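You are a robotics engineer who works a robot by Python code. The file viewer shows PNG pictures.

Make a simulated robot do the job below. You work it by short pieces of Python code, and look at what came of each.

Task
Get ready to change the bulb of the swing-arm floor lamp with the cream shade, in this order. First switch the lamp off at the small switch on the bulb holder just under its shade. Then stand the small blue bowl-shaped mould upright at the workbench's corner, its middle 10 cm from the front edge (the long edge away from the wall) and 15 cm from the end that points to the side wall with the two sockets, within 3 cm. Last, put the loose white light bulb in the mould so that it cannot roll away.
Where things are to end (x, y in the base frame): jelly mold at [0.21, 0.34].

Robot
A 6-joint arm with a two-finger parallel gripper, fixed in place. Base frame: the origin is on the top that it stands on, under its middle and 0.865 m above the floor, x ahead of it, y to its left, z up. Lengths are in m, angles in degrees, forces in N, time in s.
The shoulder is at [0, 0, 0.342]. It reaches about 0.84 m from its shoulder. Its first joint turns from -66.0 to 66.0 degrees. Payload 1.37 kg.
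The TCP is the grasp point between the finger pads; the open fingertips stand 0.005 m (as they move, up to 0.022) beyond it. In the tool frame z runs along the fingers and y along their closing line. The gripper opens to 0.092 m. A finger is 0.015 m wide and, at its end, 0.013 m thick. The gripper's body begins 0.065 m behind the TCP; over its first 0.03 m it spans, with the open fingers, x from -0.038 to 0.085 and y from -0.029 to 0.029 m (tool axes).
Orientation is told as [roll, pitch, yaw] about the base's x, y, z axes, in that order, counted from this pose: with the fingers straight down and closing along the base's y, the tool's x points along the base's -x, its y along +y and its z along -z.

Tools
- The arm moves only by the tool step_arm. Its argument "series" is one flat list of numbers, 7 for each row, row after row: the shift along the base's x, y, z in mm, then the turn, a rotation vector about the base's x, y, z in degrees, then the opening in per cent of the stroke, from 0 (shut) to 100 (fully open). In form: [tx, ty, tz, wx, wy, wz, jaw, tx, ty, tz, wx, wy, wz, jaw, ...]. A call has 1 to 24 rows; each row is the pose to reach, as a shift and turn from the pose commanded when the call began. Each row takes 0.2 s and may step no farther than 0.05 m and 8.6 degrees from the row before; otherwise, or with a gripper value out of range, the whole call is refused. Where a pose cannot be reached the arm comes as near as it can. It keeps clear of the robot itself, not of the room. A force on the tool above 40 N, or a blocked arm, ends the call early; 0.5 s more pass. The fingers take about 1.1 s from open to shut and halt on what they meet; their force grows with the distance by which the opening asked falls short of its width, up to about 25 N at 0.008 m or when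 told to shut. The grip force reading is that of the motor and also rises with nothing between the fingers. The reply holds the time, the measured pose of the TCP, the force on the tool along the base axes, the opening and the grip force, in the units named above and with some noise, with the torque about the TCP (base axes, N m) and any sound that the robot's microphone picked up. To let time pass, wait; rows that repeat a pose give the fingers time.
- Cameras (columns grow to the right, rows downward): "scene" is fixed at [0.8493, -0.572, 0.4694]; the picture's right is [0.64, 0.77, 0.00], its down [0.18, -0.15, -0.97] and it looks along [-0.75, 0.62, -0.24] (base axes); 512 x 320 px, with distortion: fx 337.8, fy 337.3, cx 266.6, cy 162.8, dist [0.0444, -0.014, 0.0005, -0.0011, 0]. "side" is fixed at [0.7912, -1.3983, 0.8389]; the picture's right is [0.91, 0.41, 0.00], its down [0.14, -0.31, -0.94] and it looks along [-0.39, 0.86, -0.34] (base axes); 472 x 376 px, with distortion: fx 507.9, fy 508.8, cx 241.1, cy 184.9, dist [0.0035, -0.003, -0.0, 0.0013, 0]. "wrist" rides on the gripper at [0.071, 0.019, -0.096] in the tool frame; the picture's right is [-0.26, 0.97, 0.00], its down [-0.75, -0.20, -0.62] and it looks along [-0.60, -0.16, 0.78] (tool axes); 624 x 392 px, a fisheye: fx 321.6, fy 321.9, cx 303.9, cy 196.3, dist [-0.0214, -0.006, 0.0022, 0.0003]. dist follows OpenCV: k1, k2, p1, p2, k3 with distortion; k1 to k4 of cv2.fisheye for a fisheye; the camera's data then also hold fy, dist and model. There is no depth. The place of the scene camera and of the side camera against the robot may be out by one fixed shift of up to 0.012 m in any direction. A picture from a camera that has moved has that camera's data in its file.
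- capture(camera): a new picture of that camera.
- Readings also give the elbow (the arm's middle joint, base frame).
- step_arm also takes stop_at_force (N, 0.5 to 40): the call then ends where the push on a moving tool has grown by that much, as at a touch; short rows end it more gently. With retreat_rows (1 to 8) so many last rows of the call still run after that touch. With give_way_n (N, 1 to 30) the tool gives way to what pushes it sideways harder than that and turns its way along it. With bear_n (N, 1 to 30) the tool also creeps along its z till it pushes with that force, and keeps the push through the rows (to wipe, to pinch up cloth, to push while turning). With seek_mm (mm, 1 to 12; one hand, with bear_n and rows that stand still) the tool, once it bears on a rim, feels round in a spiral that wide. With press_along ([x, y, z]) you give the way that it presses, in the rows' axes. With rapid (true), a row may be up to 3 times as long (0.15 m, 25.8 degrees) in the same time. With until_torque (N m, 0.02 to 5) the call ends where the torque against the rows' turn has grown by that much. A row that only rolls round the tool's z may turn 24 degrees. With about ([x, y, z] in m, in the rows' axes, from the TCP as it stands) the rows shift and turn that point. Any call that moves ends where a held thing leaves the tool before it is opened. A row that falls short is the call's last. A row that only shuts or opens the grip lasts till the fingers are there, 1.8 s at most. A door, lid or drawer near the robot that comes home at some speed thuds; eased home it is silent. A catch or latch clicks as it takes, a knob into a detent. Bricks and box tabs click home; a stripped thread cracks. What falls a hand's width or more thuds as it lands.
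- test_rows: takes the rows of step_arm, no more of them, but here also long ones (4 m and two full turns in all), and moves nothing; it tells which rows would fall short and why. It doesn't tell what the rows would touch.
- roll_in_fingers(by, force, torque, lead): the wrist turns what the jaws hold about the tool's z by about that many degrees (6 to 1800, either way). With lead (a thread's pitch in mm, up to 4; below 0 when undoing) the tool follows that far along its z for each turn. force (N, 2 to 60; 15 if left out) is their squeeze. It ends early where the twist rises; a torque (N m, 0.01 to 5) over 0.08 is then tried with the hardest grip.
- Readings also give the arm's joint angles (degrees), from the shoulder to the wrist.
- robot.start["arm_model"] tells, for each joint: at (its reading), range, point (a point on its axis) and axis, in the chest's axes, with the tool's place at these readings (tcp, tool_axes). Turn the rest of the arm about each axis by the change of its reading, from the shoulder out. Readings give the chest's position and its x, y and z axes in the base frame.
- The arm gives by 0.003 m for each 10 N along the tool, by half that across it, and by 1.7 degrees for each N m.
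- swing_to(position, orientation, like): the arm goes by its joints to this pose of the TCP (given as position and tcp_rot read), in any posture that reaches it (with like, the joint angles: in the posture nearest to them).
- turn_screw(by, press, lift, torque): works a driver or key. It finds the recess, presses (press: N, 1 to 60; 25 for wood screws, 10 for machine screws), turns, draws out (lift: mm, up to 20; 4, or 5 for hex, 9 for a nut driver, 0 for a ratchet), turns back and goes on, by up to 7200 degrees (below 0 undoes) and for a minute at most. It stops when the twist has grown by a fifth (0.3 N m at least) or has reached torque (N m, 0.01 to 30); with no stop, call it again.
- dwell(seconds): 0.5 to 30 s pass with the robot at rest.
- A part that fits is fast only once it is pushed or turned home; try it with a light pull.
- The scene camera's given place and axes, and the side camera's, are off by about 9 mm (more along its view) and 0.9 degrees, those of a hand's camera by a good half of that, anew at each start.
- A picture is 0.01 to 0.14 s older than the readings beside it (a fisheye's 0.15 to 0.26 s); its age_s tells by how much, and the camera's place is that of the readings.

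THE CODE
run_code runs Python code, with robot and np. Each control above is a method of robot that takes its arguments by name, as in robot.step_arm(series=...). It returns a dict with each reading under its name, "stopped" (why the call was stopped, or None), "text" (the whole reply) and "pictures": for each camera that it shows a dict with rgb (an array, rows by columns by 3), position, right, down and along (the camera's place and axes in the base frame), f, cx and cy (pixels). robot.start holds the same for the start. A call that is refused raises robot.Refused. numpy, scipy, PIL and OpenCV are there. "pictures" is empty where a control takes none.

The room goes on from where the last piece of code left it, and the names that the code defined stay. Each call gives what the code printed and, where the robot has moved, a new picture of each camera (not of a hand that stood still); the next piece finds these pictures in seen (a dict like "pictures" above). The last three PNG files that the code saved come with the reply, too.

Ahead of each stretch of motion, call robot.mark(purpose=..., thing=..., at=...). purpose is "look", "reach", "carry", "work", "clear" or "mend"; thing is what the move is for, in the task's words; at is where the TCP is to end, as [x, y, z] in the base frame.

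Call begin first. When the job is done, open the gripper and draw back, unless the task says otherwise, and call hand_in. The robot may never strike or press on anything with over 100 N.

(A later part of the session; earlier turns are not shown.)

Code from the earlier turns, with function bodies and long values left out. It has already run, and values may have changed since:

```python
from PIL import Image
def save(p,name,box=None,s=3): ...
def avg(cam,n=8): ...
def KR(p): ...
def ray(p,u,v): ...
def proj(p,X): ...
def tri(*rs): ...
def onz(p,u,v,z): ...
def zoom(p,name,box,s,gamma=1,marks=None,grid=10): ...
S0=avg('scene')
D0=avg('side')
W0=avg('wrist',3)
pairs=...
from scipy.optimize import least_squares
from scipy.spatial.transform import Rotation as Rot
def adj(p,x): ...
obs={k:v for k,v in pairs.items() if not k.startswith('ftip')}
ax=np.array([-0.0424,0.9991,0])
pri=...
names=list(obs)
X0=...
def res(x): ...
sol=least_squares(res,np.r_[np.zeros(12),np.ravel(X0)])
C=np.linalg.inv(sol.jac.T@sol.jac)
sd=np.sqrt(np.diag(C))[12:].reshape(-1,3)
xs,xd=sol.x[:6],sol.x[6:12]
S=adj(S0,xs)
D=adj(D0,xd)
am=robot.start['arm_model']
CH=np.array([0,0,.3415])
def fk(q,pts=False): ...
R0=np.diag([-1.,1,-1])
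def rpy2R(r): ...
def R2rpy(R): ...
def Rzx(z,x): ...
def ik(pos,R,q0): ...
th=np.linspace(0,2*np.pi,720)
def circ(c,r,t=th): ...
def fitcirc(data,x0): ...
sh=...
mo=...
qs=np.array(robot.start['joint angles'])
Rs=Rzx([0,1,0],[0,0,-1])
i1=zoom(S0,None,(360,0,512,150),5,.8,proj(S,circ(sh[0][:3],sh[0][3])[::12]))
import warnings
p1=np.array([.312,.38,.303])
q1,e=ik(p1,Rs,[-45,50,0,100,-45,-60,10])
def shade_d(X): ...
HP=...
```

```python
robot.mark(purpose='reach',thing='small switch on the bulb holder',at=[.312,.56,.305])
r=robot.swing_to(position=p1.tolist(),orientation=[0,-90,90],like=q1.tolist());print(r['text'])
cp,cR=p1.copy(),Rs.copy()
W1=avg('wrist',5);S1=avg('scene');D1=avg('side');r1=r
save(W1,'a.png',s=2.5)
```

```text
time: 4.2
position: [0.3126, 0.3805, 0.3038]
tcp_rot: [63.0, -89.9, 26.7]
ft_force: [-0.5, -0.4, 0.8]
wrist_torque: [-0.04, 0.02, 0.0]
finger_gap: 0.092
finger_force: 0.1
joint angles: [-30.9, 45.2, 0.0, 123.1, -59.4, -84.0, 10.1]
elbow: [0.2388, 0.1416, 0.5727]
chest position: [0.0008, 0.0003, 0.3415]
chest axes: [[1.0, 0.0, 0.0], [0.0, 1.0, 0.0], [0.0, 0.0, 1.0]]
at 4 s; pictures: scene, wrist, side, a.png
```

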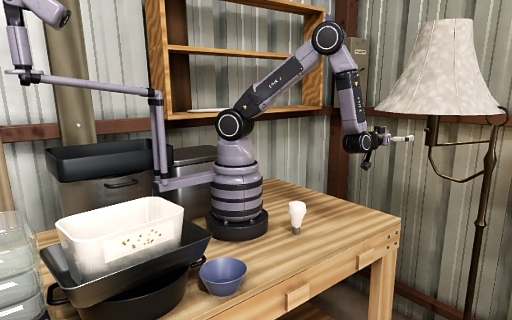

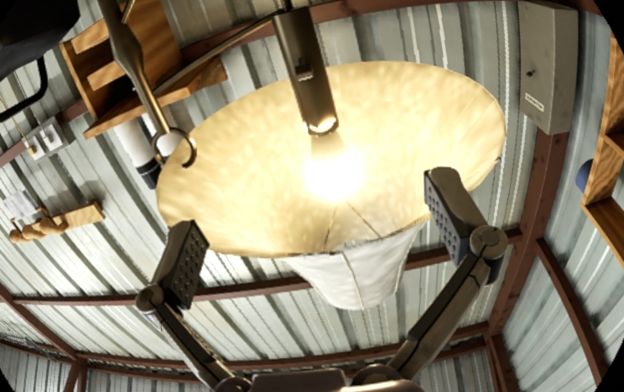

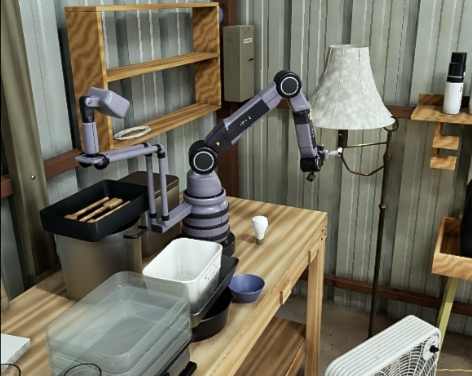

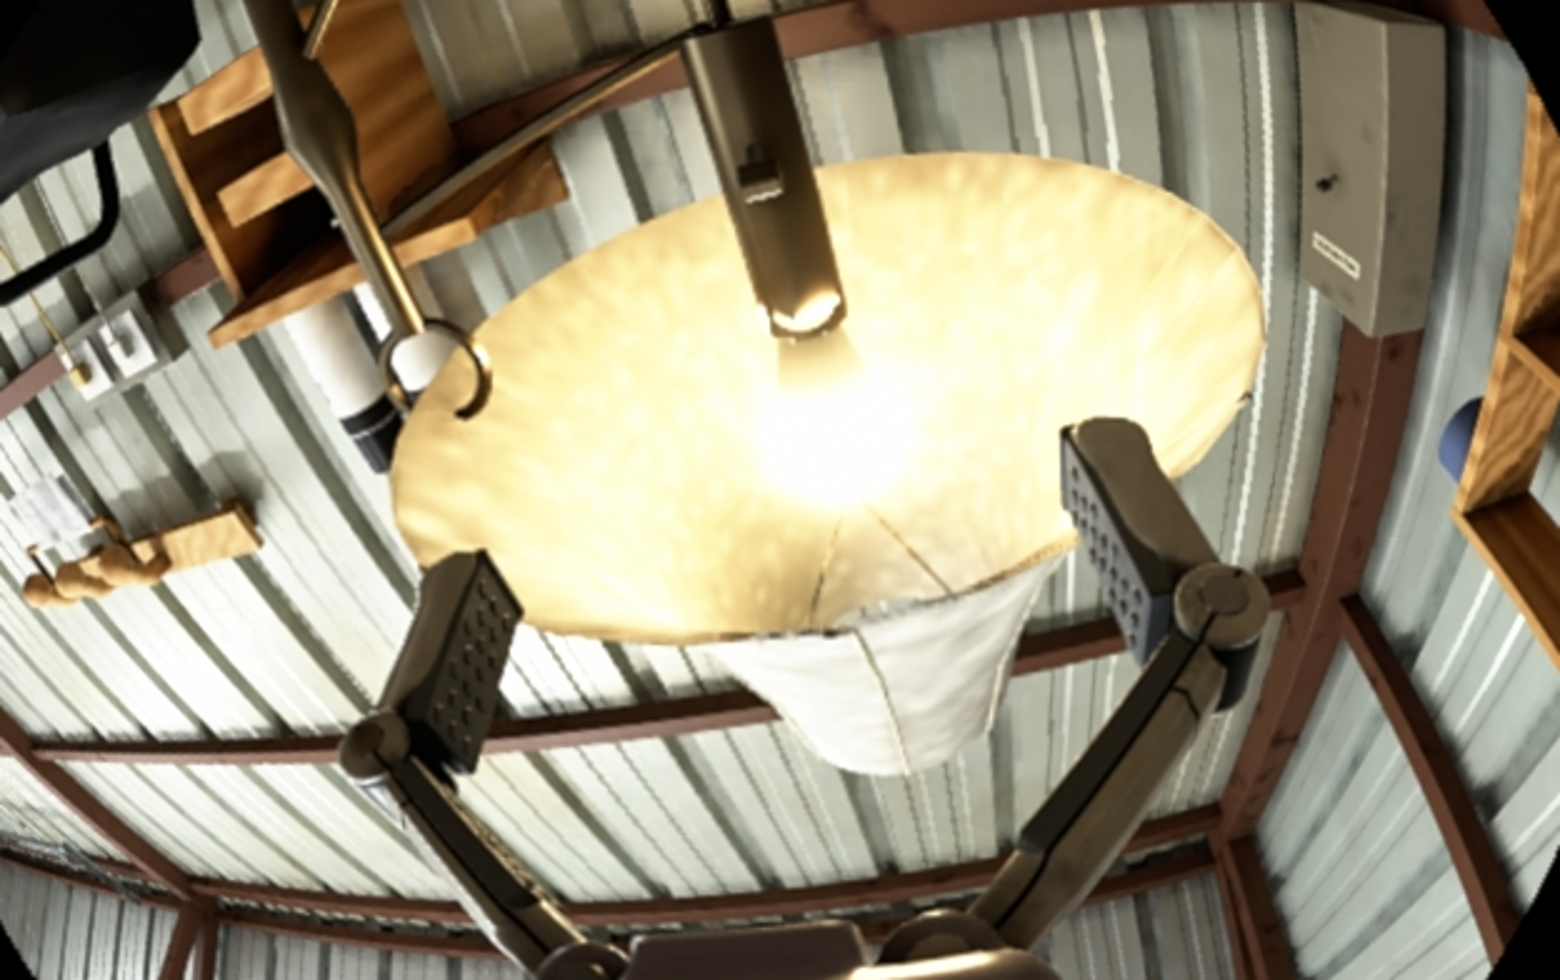

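```python
W1=avg('wrist',12)
zoom(W1,'a.png',(270,35,340,105),14,.5)
zoom(S1,'b.png',(370,105,450,165),14,.6)
print(tri(ray(S,425.5,129.3),ray(D,339.6,134.5),ray(W1,304.5,75)))
print(W1['position'])
```

```text
(array([0.3174, 0.558 , 0.3108]), [0.003, 0.0015, 0.0016])
[0.2939 0.2855 0.2321]
at 4 s; pictures: a.png, b.png
```

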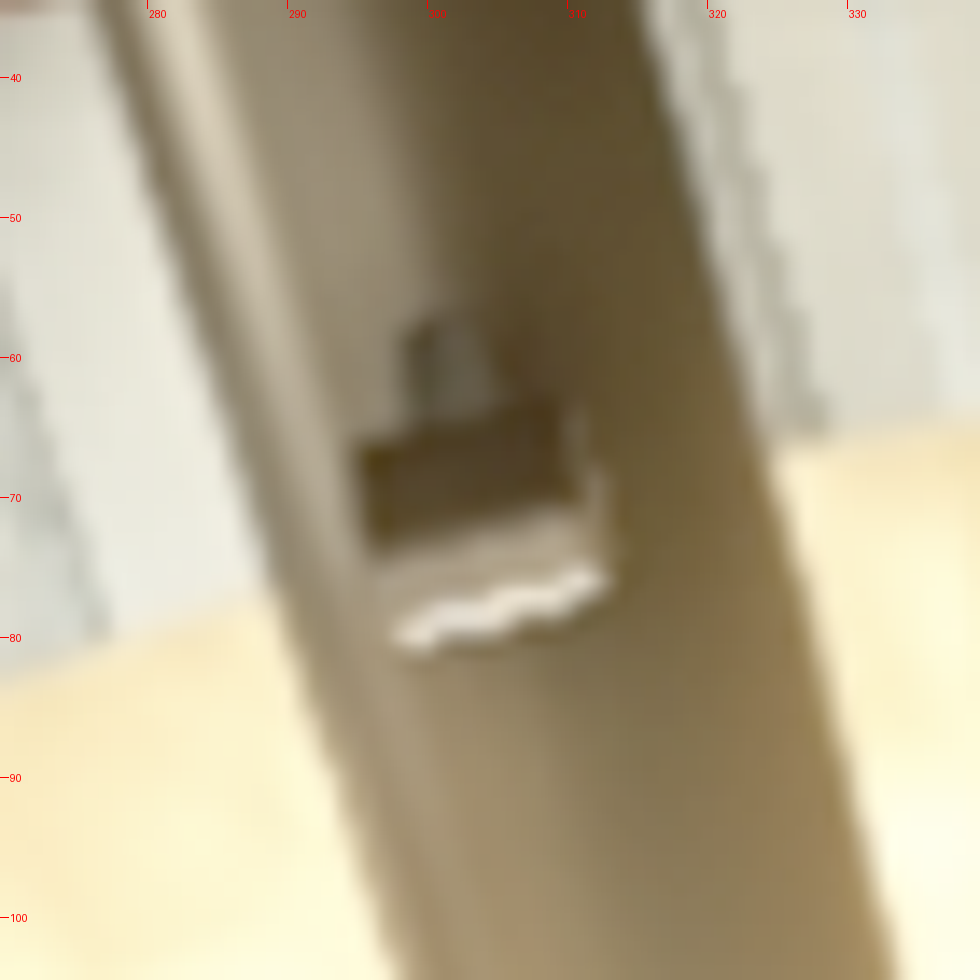

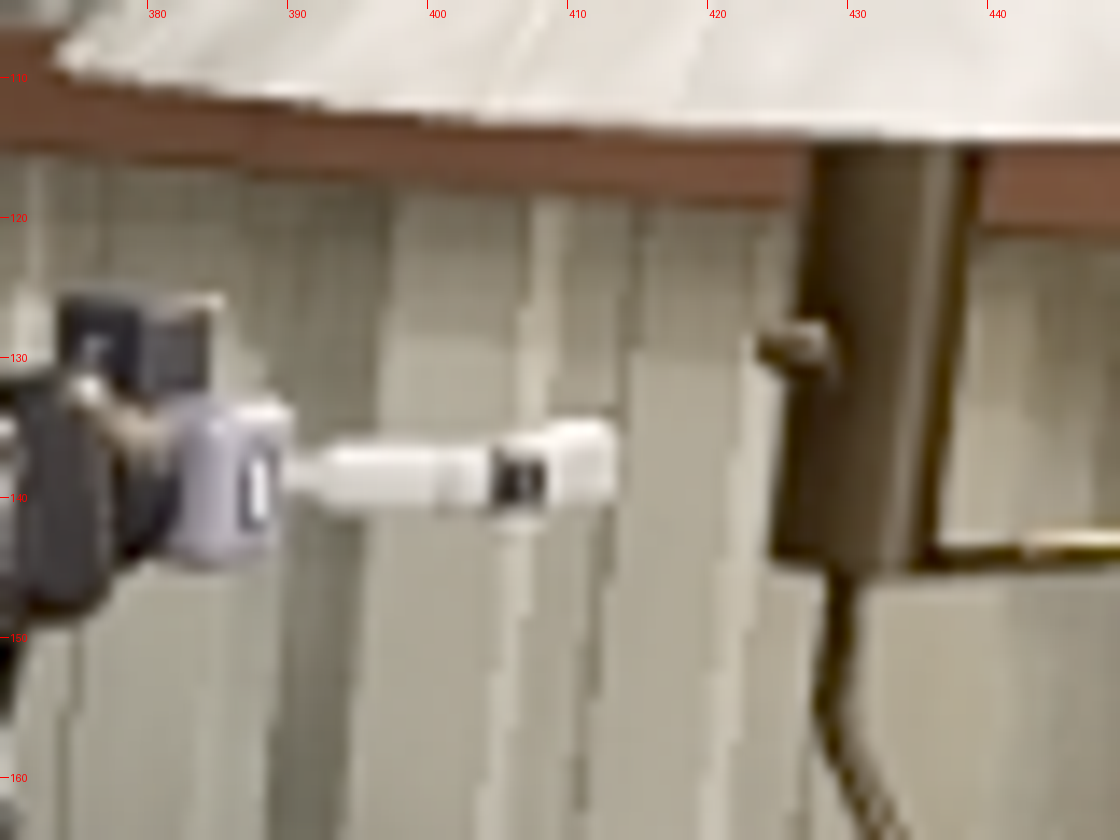

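```python
from scipy.spatial.transform import Slerp
cj=100.
def rows_from(poses):
    out=[]
    for p,R,j in poses:
        out+=list((p-cp)*1000)+list(np.degrees(Rot.from_matrix(R@cR.T).as_rotvec()))+[float(j)]
    return [round(float(v),3) for v in out]
def line(p,R=None,j=None,n=None,v=.03,w=6,ease=True):
    p=np.array(p,float);R=cR if R is None else R;j=cj if j is None else j
    rv=Rot.from_matrix(R@cR.T).as_rotvec()
    if n is None: n=int(max(2,np.ceil(np.linalg.norm(p-cp)/v),np.ceil(np.degrees(np.linalg.norm(rv))/w)))
    t=np.arange(1,n+1)/n
    s=.4*t+.6*(3*t**2-2*t**3) if ease else t
    return [(cp+(p-cp)*a,Rot.from_rotvec(rv*a).as_matrix()@cR,cj+(j-cj)*b) for a,b in zip(s,t)]
def short(r): print({k:r[k] for k in ['stopped','time','position','tcp_rot','ft_force','wrist_torque','finger_gap','finger_force','joint angles']}); print([l for l in r['text'].split('\n') if l.split(':')[0] not in('time','position','tcp_rot','ft_force','wrist_torque','finger_gap','finger_force','joint angles','elbow','chest position','chest axes')])
def run(poses,**kw):
    global cp,cR,cj
    r=robot.step_arm(series=rows_from(poses),**kw)
    if r['stopped']: cp=np.array(r['position']);cR=rpy2R(r['tcp_rot']);cj=poses[-1][2]
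    else: cp,cR,cj=poses[-1][0].copy(),poses[-1][1].copy(),poses[-1][2]
    short(r);return r
robot.mark(purpose='reach',thing='small switch on the bulb holder',at=[.317,.555,.310])
r2=run(line([.317,.485,.310],j=38,n=6))
W2=avg('wrist',12);S2=avg('scene');D2=avg('side')
u,v=proj(W2,[.3174,.558,.3108])[0].astype(int)
zoom(W2,'a.png',(u-55,v-65,u+55,v+35),10,.55,proj(W2,[.3174,.558,.3108]))
```

```text
{'stopped': None, 'time': 5.8, 'position': [0.3165, 0.4866, 0.31], 'tcp_rot': [134.7, -89.8, -44.8], 'ft_force': [-0.1, -0.8, -0.3], 'wrist_torque': [-0.02, -0.02, -0.03], 'finger_gap': 0.0348, 'finger_force': 0.0, 'joint angles': [-42.7, 48.8, 0.0, 107.6, -49.5, -74.3, 17.9]}
["joints allow a turn about the tool's z of: [150.0, -190.0]"]
at 6 s; pictures: scene, wrist, side, a.png
```

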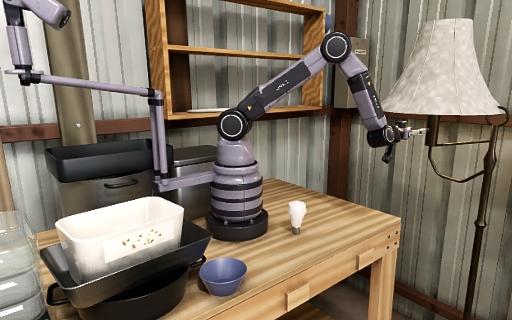

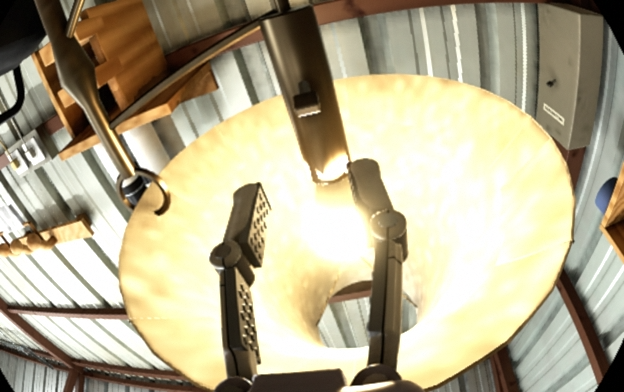

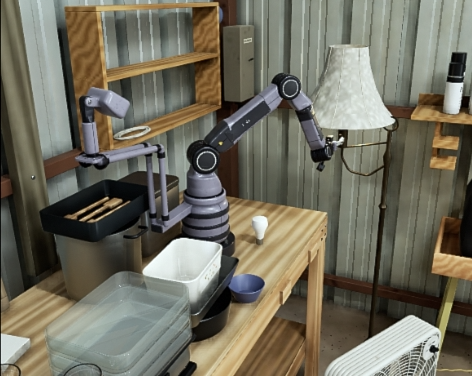

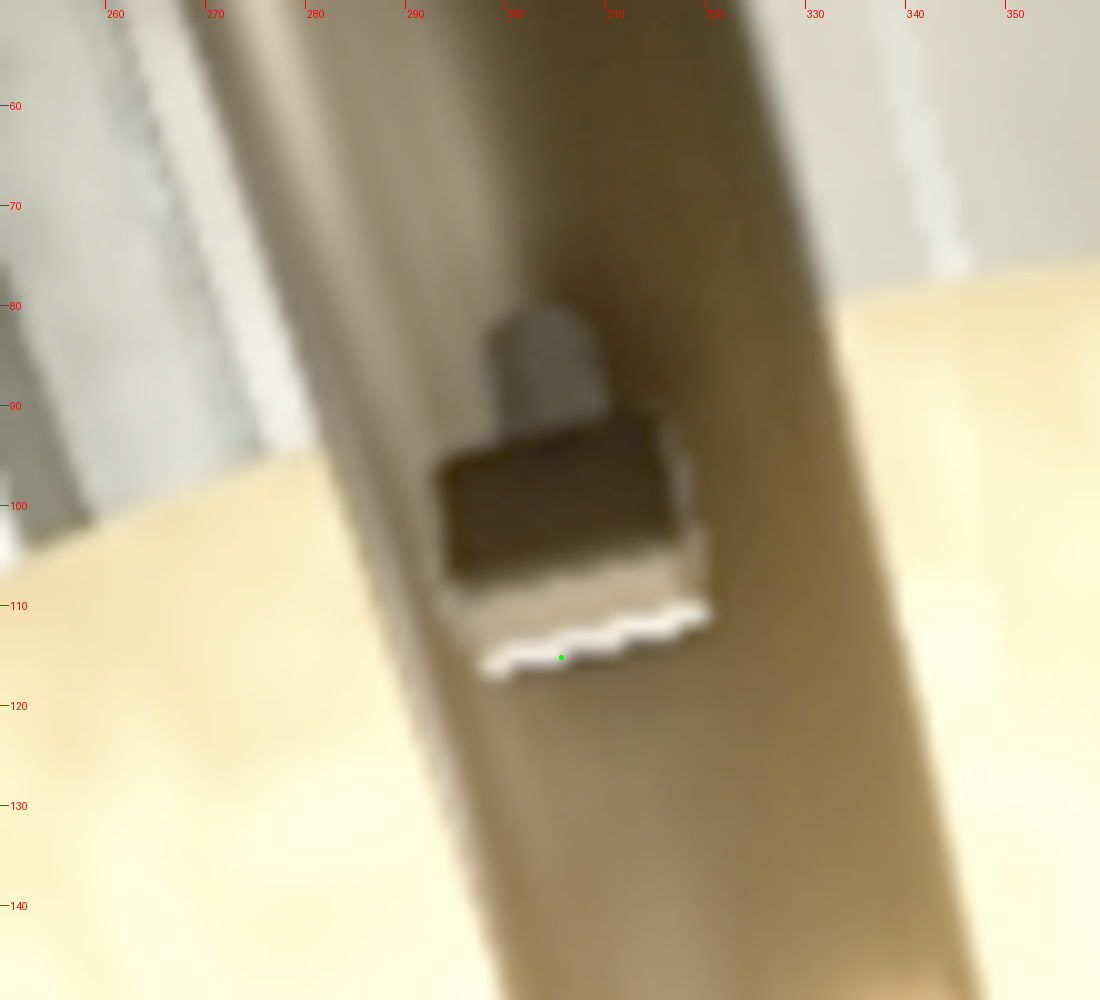

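```python
def sheet(ims,name,cols=2):
    w=max(i.width for i in ims);h=max(i.height for i in ims);n=len(ims)
    im=Image.new('RGB',(w*cols,h*((n+cols-1)//cols)))
    for k,i in enumerate(ims): im.paste(i,((k%cols)*w,(k//cols)*h))
    im.save(name)
sheet([zoom(W0,None,(130,205,220,325),8,.55),zoom(W0,None,(415,155,515,275),8,.55)],'a.png')
sheet([zoom(W2,None,(200,170,290,280),8,.7),zoom(W2,None,(330,145,420,255),8,.7)],'b.png')
sheet([zoom(S2,None,(395,110,445,155),16,.6),zoom(D2,None,(305,120,355,165),16,.6),zoom(W1,None,(255,0,355,45),8,.6),zoom(W2,None,(240,0,340,45),8,.6)],'c.png')
```

```text
at 6 s; pictures: a.png, b.png, c.png
```

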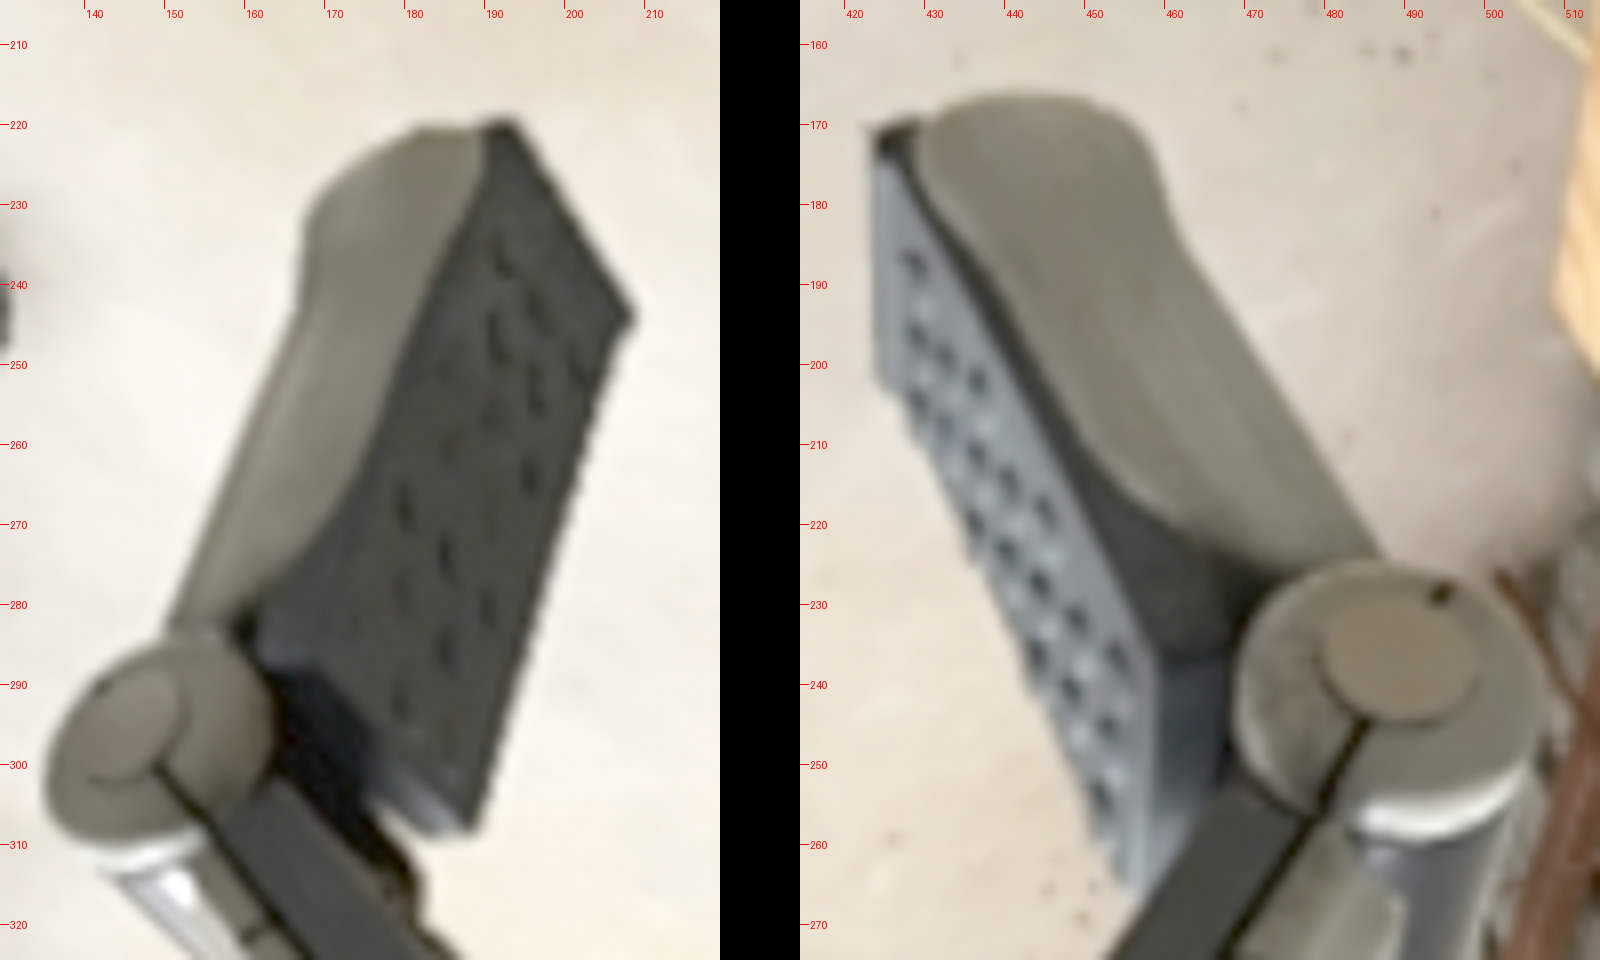

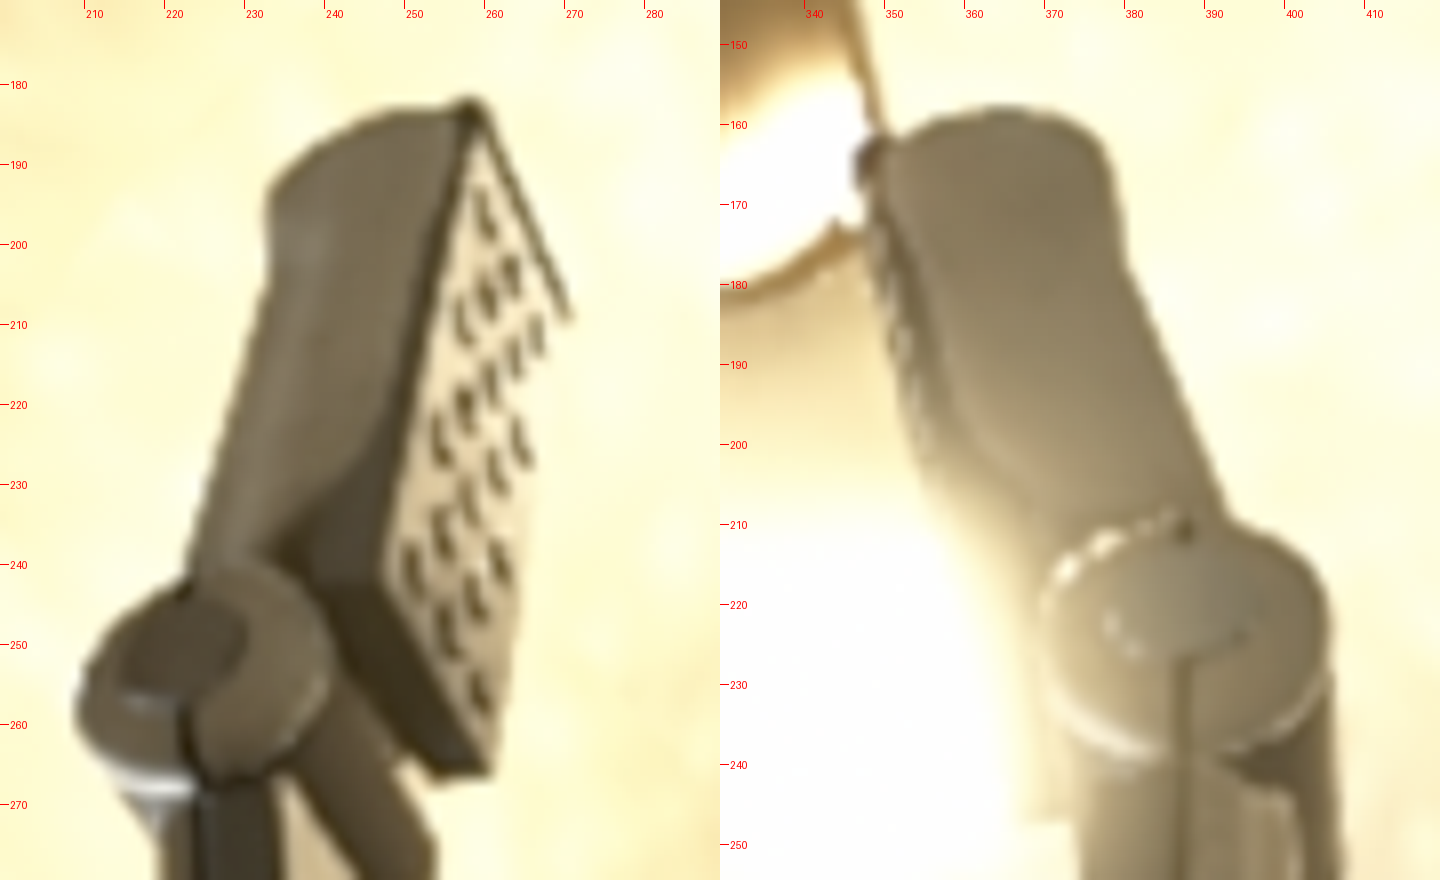

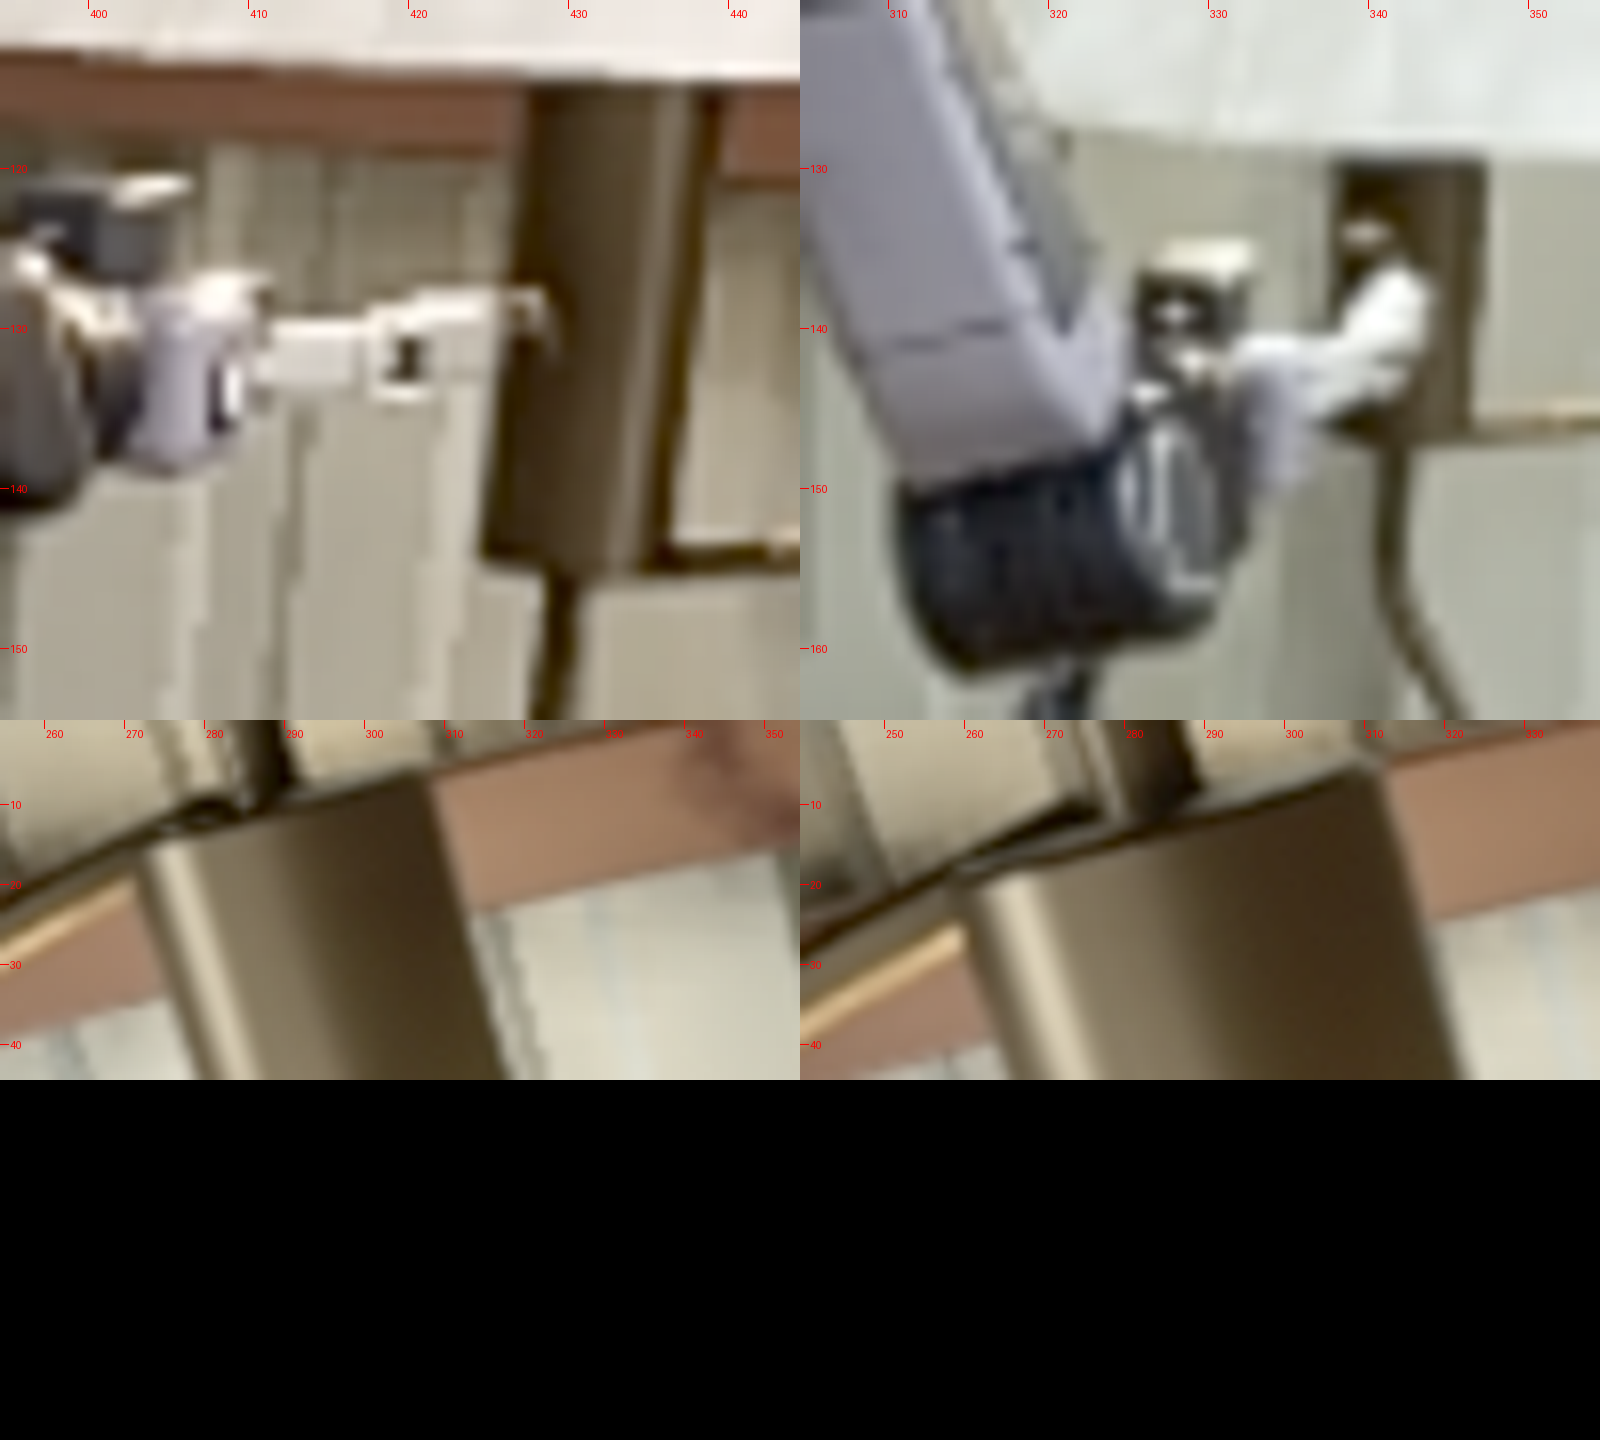

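```python
def toolcam(p,r):
    R=rpy2R(r['tcp_rot']);q=dict(p);q['position']=R.T@(p['position']-np.array(r['position']))
    for k in['right','down','along']:q[k]=R.T@p[k]
    return q
for p,r in((W0,robot.start),(W1,r1),(W2,r2)):
    t=toolcam(p,r);print(t['position'],t['right'],t['along'])
ts=[toolcam(p,r) for p,r in((W0,robot.start),(W1,r1),(W2,r2))]
TC=dict(ts[0])
for k in['position','right','down','along']:TC[k]=np.mean([t[k] for t in ts],0)
def adjw(p,x):
    K,R=KR(p);return adj(p,np.r_[R.T@x[:3],R.T@x[3:6]])
fo=[(.092,-1,1,0,(194,219.3)),(.092,-1,-1,0,(209,244)),(.092,-1,1,1,(169,287.5)),(.092,-1,-1,1,(189,308.7)),(.092,1,1,0,(423.2,170.7)),(.092,1,-1,0,(424,202)),(.092,1,1,1,(459,236.7)),(.092,1,-1,1,(454,265.5)),
(.0348,-1,1,0,(259.3,181.7)),(.0348,-1,-1,0,(271,209.5)),(.0348,-1,1,1,(247,242.7)),(.0348,-1,-1,1,(261,266.3)),(.0348,1,1,0,(346.3,162.5))]
def fres(x):
    c=adjw(TC,x[:6]);w,z0,z1,L,dg=x[6:11]
    r=[x[:3]/.004,x[3:6]/.006,[(w-.0075)/.0005,(z0-.005)/.001,(z1-.02)/.004,dg/.001]]
    for g,sy,sx,rear,uv in fo:
        r.append((proj(c,[sx*w,sy*(g+dg)/2,(z0 if g>.09 else z1)-rear*L])[0]-uv)/.7)
    return np.concatenate(r)
s=least_squares(fres,np.r_[np.zeros(6),.0075,.005,.02,.035,0]);print(s.cost,s.x,np.sqrt(np.diag(np.linalg.inv(s.jac.T@s.jac))))
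xf=s.x
def keypts(k):
    hx,hy,rh,zb,phi,zk,de,Lp,wp,tp,ro=k
    a=np.array([np.sin(phi),-np.cos(phi),0]);b0=np.array([np.cos(phi),np.sin(phi),0]);u0=np.array([0,0,1.]);b=b0*np.cos(ro)+u0*np.sin(ro);u=u0*np.cos(ro)-b0*np.sin(ro)
    c=np.array([hx,hy,zk])
    return np.array([c+a*de,c+a*(de-Lp)+b*wp/2-u*tp/2,c+a*(de-Lp)-b*wp/2-u*tp/2,c+a*de+b*wp/2-u*tp/2,c+a*de-b*wp/2-u*tp/2,c+a*rh-u0*.003,[hx+rh*.996,hy-rh*.09,zb],[hx-rh*.996,hy+rh*.09,zb],[hx,hy,zb],c+a*(de-Lp/2)])
o1=[(303.9,75.3),(294.5,66),(309.5,62.7),(296,74.7),(311,70.5),(301.3,56.8),(270.5,16),(308,7)]
o2=[(306.8,110),(292.8,95.8),(315.3,90.3),(294.3,109.5),(317.5,103.5),(303.5,79.8),(257.8,18.7),(311.5,5.3)]
nb=len(sol.x)
def allres(x):
    f=x[:11];k=x[11:22];e=x[22:28];b=x[28:]
    Pk=keypts(k);s_=adj(S0,b[:6]);d_=adj(D0,b[6:12])
    return np.concatenate([fres(f),res(b),e[:3]/.0005,e[3:]/.0015,((proj(adj(adjw(W1,f),e),Pk[:8])-o1)/.6).ravel(),((proj(adjw(W2,f),Pk[:8])-o2)/.6).ravel(),
      ((proj(s_,Pk[8:])-[(430.2,144.7),(426,129.2)])/.5).ravel(),((proj(d_,Pk[8:])-[(341.8,146.3),(339.8,134.6)])/.5).ravel()])
k0=[.317,.6,.018,.25,0,.31,.04,.016,.013,.005,0]
s2=least_squares(allres,np.r_[xf,k0,np.zeros(6),sol.x],x_scale=.01);sd=np.sqrt(np.diag(np.linalg.inv(s2.jac.T@s2.jac)))
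print(s2.cost,s2.x[:11],'\n',s2.x[11:22],'\n',sd[11:22],s2.x[22:28]);print(keypts(s2.x[11:22]))
xw=s2.x[:6];kk=s2.x[11:22];xs=s2.x[28:34];xd=s2.x[34:40];S=adj(S0,xs);D=adj(D0,xd)
for k,X in zip(names,s2.x[40:].reshape(-1,3)): print(k,X)
```

```text
[ 0.0693  0.0177 -0.0974] [-0.2618  0.9651  0.0018] [-0.6007 -0.1643  0.7825]
[ 0.0718  0.0181 -0.095 ] [-0.263   0.9647  0.0004] [-0.6027 -0.1647  0.7809]
[ 0.0718  0.0184 -0.095 ] [-0.2624  0.965   0.0027] [-0.6025 -0.166   0.7807]
44.40696287743897 [ 0.0004 -0.0094 -0.002   0.0143 -0.0005 -0.0008  0.0073  0.0047  0.0208
  0.0352  0.0033] [0.0006 0.0008 0.0011 0.0047 0.0043 0.002  0.0001 0.0009 0.001  0.0003
 0.0005]
95.0115837840311 [-0.0004 -0.0091 -0.0026  0.0156  0.0058 -0.002   0.0074  0.0044  0.0205
  0.0353  0.0035] 
 [ 0.3151  0.6432  0.0203  0.2457 -0.0223  0.3005  0.0719  0.026   0.0145
  0.0043  0.0001] 
 [0.0005 0.0038 0.0004 0.0009 0.0047 0.0012 0.002  0.0011 0.0004 0.0007
 0.0226] [-0.0002  0.0001 -0.0005 -0.0008 -0.0003  0.0004]
[[0.3135 0.5713 0.3005]
 [0.3213 0.5971 0.2984]
 [0.3068 0.5975 0.2984]
 [0.3207 0.5711 0.2984]
 [0.3063 0.5714 0.2984]
 [0.3146 0.6228 0.2975]
 [0.3354 0.6413 0.2457]
 [0.2948 0.645  0.2457]
 [0.3151 0.6432 0.2457]
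 [0.3138 0.5843 0.3005]]
switch [0.3138 0.5857 0.3043]
holderbot [0.3163 0.6301 0.2439]
armpole [0.5031 0.6187 0.2856]
low [0.4254 0.6415 0.1316]
polebulge [0.5011 0.6383 0.2203]
knob [0.5069 0.621  0.0078]
corner [ 0.3052  0.4878 -0.0001]
bulbbase [0.1573 0.1183 0.0001]
bulbtop [0.1584 0.1173 0.1002]
mould [ 0.2562 -0.2182  0.046 ]
fL [ 0.3944 -0.0272  0.4921]
fR [0.3946 0.0653 0.4918]
shcap [ 0.0024 -0.0455  0.3415]
h1 [ 0.3167 -0.0702 -0.0492]
h2 [ 0.3188  0.0055 -0.0486]
elcap [ 0.1143 -0.0391  0.683 ]
wrcap [ 0.3966 -0.0161  0.6923]
tray [ 0.2356 -0.2298  0.1293]
basec [0.0002 0.0002 0.0367]
at 6 s; pictures: none, as the robot has not moved
```

```python
np.set_printoptions(precision=4,suppress=True,linewidth=160)
print(np.round(s.fun[:10],1));print(np.round(s.fun[10:].reshape(-1,2)*.7,1).tolist())
print(np.round(s2.fun[-40:].reshape(-1,2),1).tolist())
for nm,f in(('raw',np.zeros(6)),('fit',xw)):
    a=adjw(W1,f);b=adjw(W2,f)
    print(nm)
    for u,v in zip(o1,o2): print(tri(ray(a,*u),ray(b,*v)))
# reading noise
rs=[robot.capture(camera='wrist') for i in range(4)]
for r in rs: print(r.keys(), r['pictures']['wrist']['position'])
zoom(W2,'a.png',(0,0,624,392),3,.8,grid=20);zoom(W1,'b.png',(0,0,624,392),3,.8,grid=20)
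```

```text
[ 0.1 -2.4 -0.5  2.4 -0.1 -0.1 -0.3 -0.3  0.2  3.3]
[[-1.4, 0.5], [-1.3, -0.5], [0.0, -0.8], [0.6, 0.7], [1.1, -0.4], [1.5, -2.0], [-2.1, -0.0], [-0.5, 1.5], [-0.1, 1.0], [-0.9, -1.5], [1.2, -1.1], [1.8, 1.5], [0.0, 0.6]]
[[-0.4, -2.3], [1.4, 1.4], [0.6, 0.7], [-1.3, -1.4], [-0.1, -1.2], [1.2, 2.8], [-0.3, 0.6], [-0.9, -1.4], [-0.5, 0.2], [1.9, -0.8], [-0.0, -0.8], [-1.1, 0.8], [0.2, 0.7], [-0.1, 0.8], [0.7, 1.0], [-0.6, -1.3], [2.8, -1.3], [-1.5, 2.3], [1.1, -2.6], [-0.9, 2.0]]
raw
(array([0.3205, 0.5967, 0.324 ]), [0.0004, 0.0004])
(array([0.3278, 0.6046, 0.314 ]), [0.0003, 0.0003])
(array([0.3122, 0.6081, 0.3155]), [0.0006, 0.0006])
(array([0.3281, 0.5952, 0.3208]), [0.0, 0.0])
(array([0.3122, 0.5939, 0.32  ]), [0.0005, 0.0005])
(array([0.3201, 0.6289, 0.3121]), [0.0007, 0.0007])
(array([0.3421, 0.6537, 0.2594]), [0.0013, 0.0013])
(array([0.2984, 0.5728, 0.2541]), [0.0013, 0.0013])
fit
(array([0.3152, 0.5887, 0.3075]), [0.0001, 0.0001])
(array([0.3218, 0.5935, 0.2973]), [0.0001, 0.0001])
(array([0.3071, 0.5974, 0.2987]), [0.0002, 0.0002])
(array([0.3223, 0.5868, 0.3044]), [0.0001, 0.0001])
(array([0.3073, 0.5859, 0.3037]), [0.0002, 0.0002])
(array([0.3142, 0.6136, 0.2944]), [0.0004, 0.0004])
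(array([0.335 , 0.6378, 0.2454]), [0.0005, 0.0005])
(array([0.2948, 0.6368, 0.2464]), [0.0006, 0.0006])
dict_keys(['stopped', 'text', 'taken', 'pictures']) [0.2978 0.3918 0.238 ]
dict_keys(['stopped', 'text', 'taken', 'pictures']) [0.2978 0.3918 0.238 ]
dict_keys(['stopped', 'text', 'taken', 'pictures']) [0.2978 0.3918 0.238 ]
dict_keys(['stopped', 'text', 'taken', 'pictures']) [0.2978 0.3918 0.238 ]
at 6 s; pictures: a.png, b.png
```

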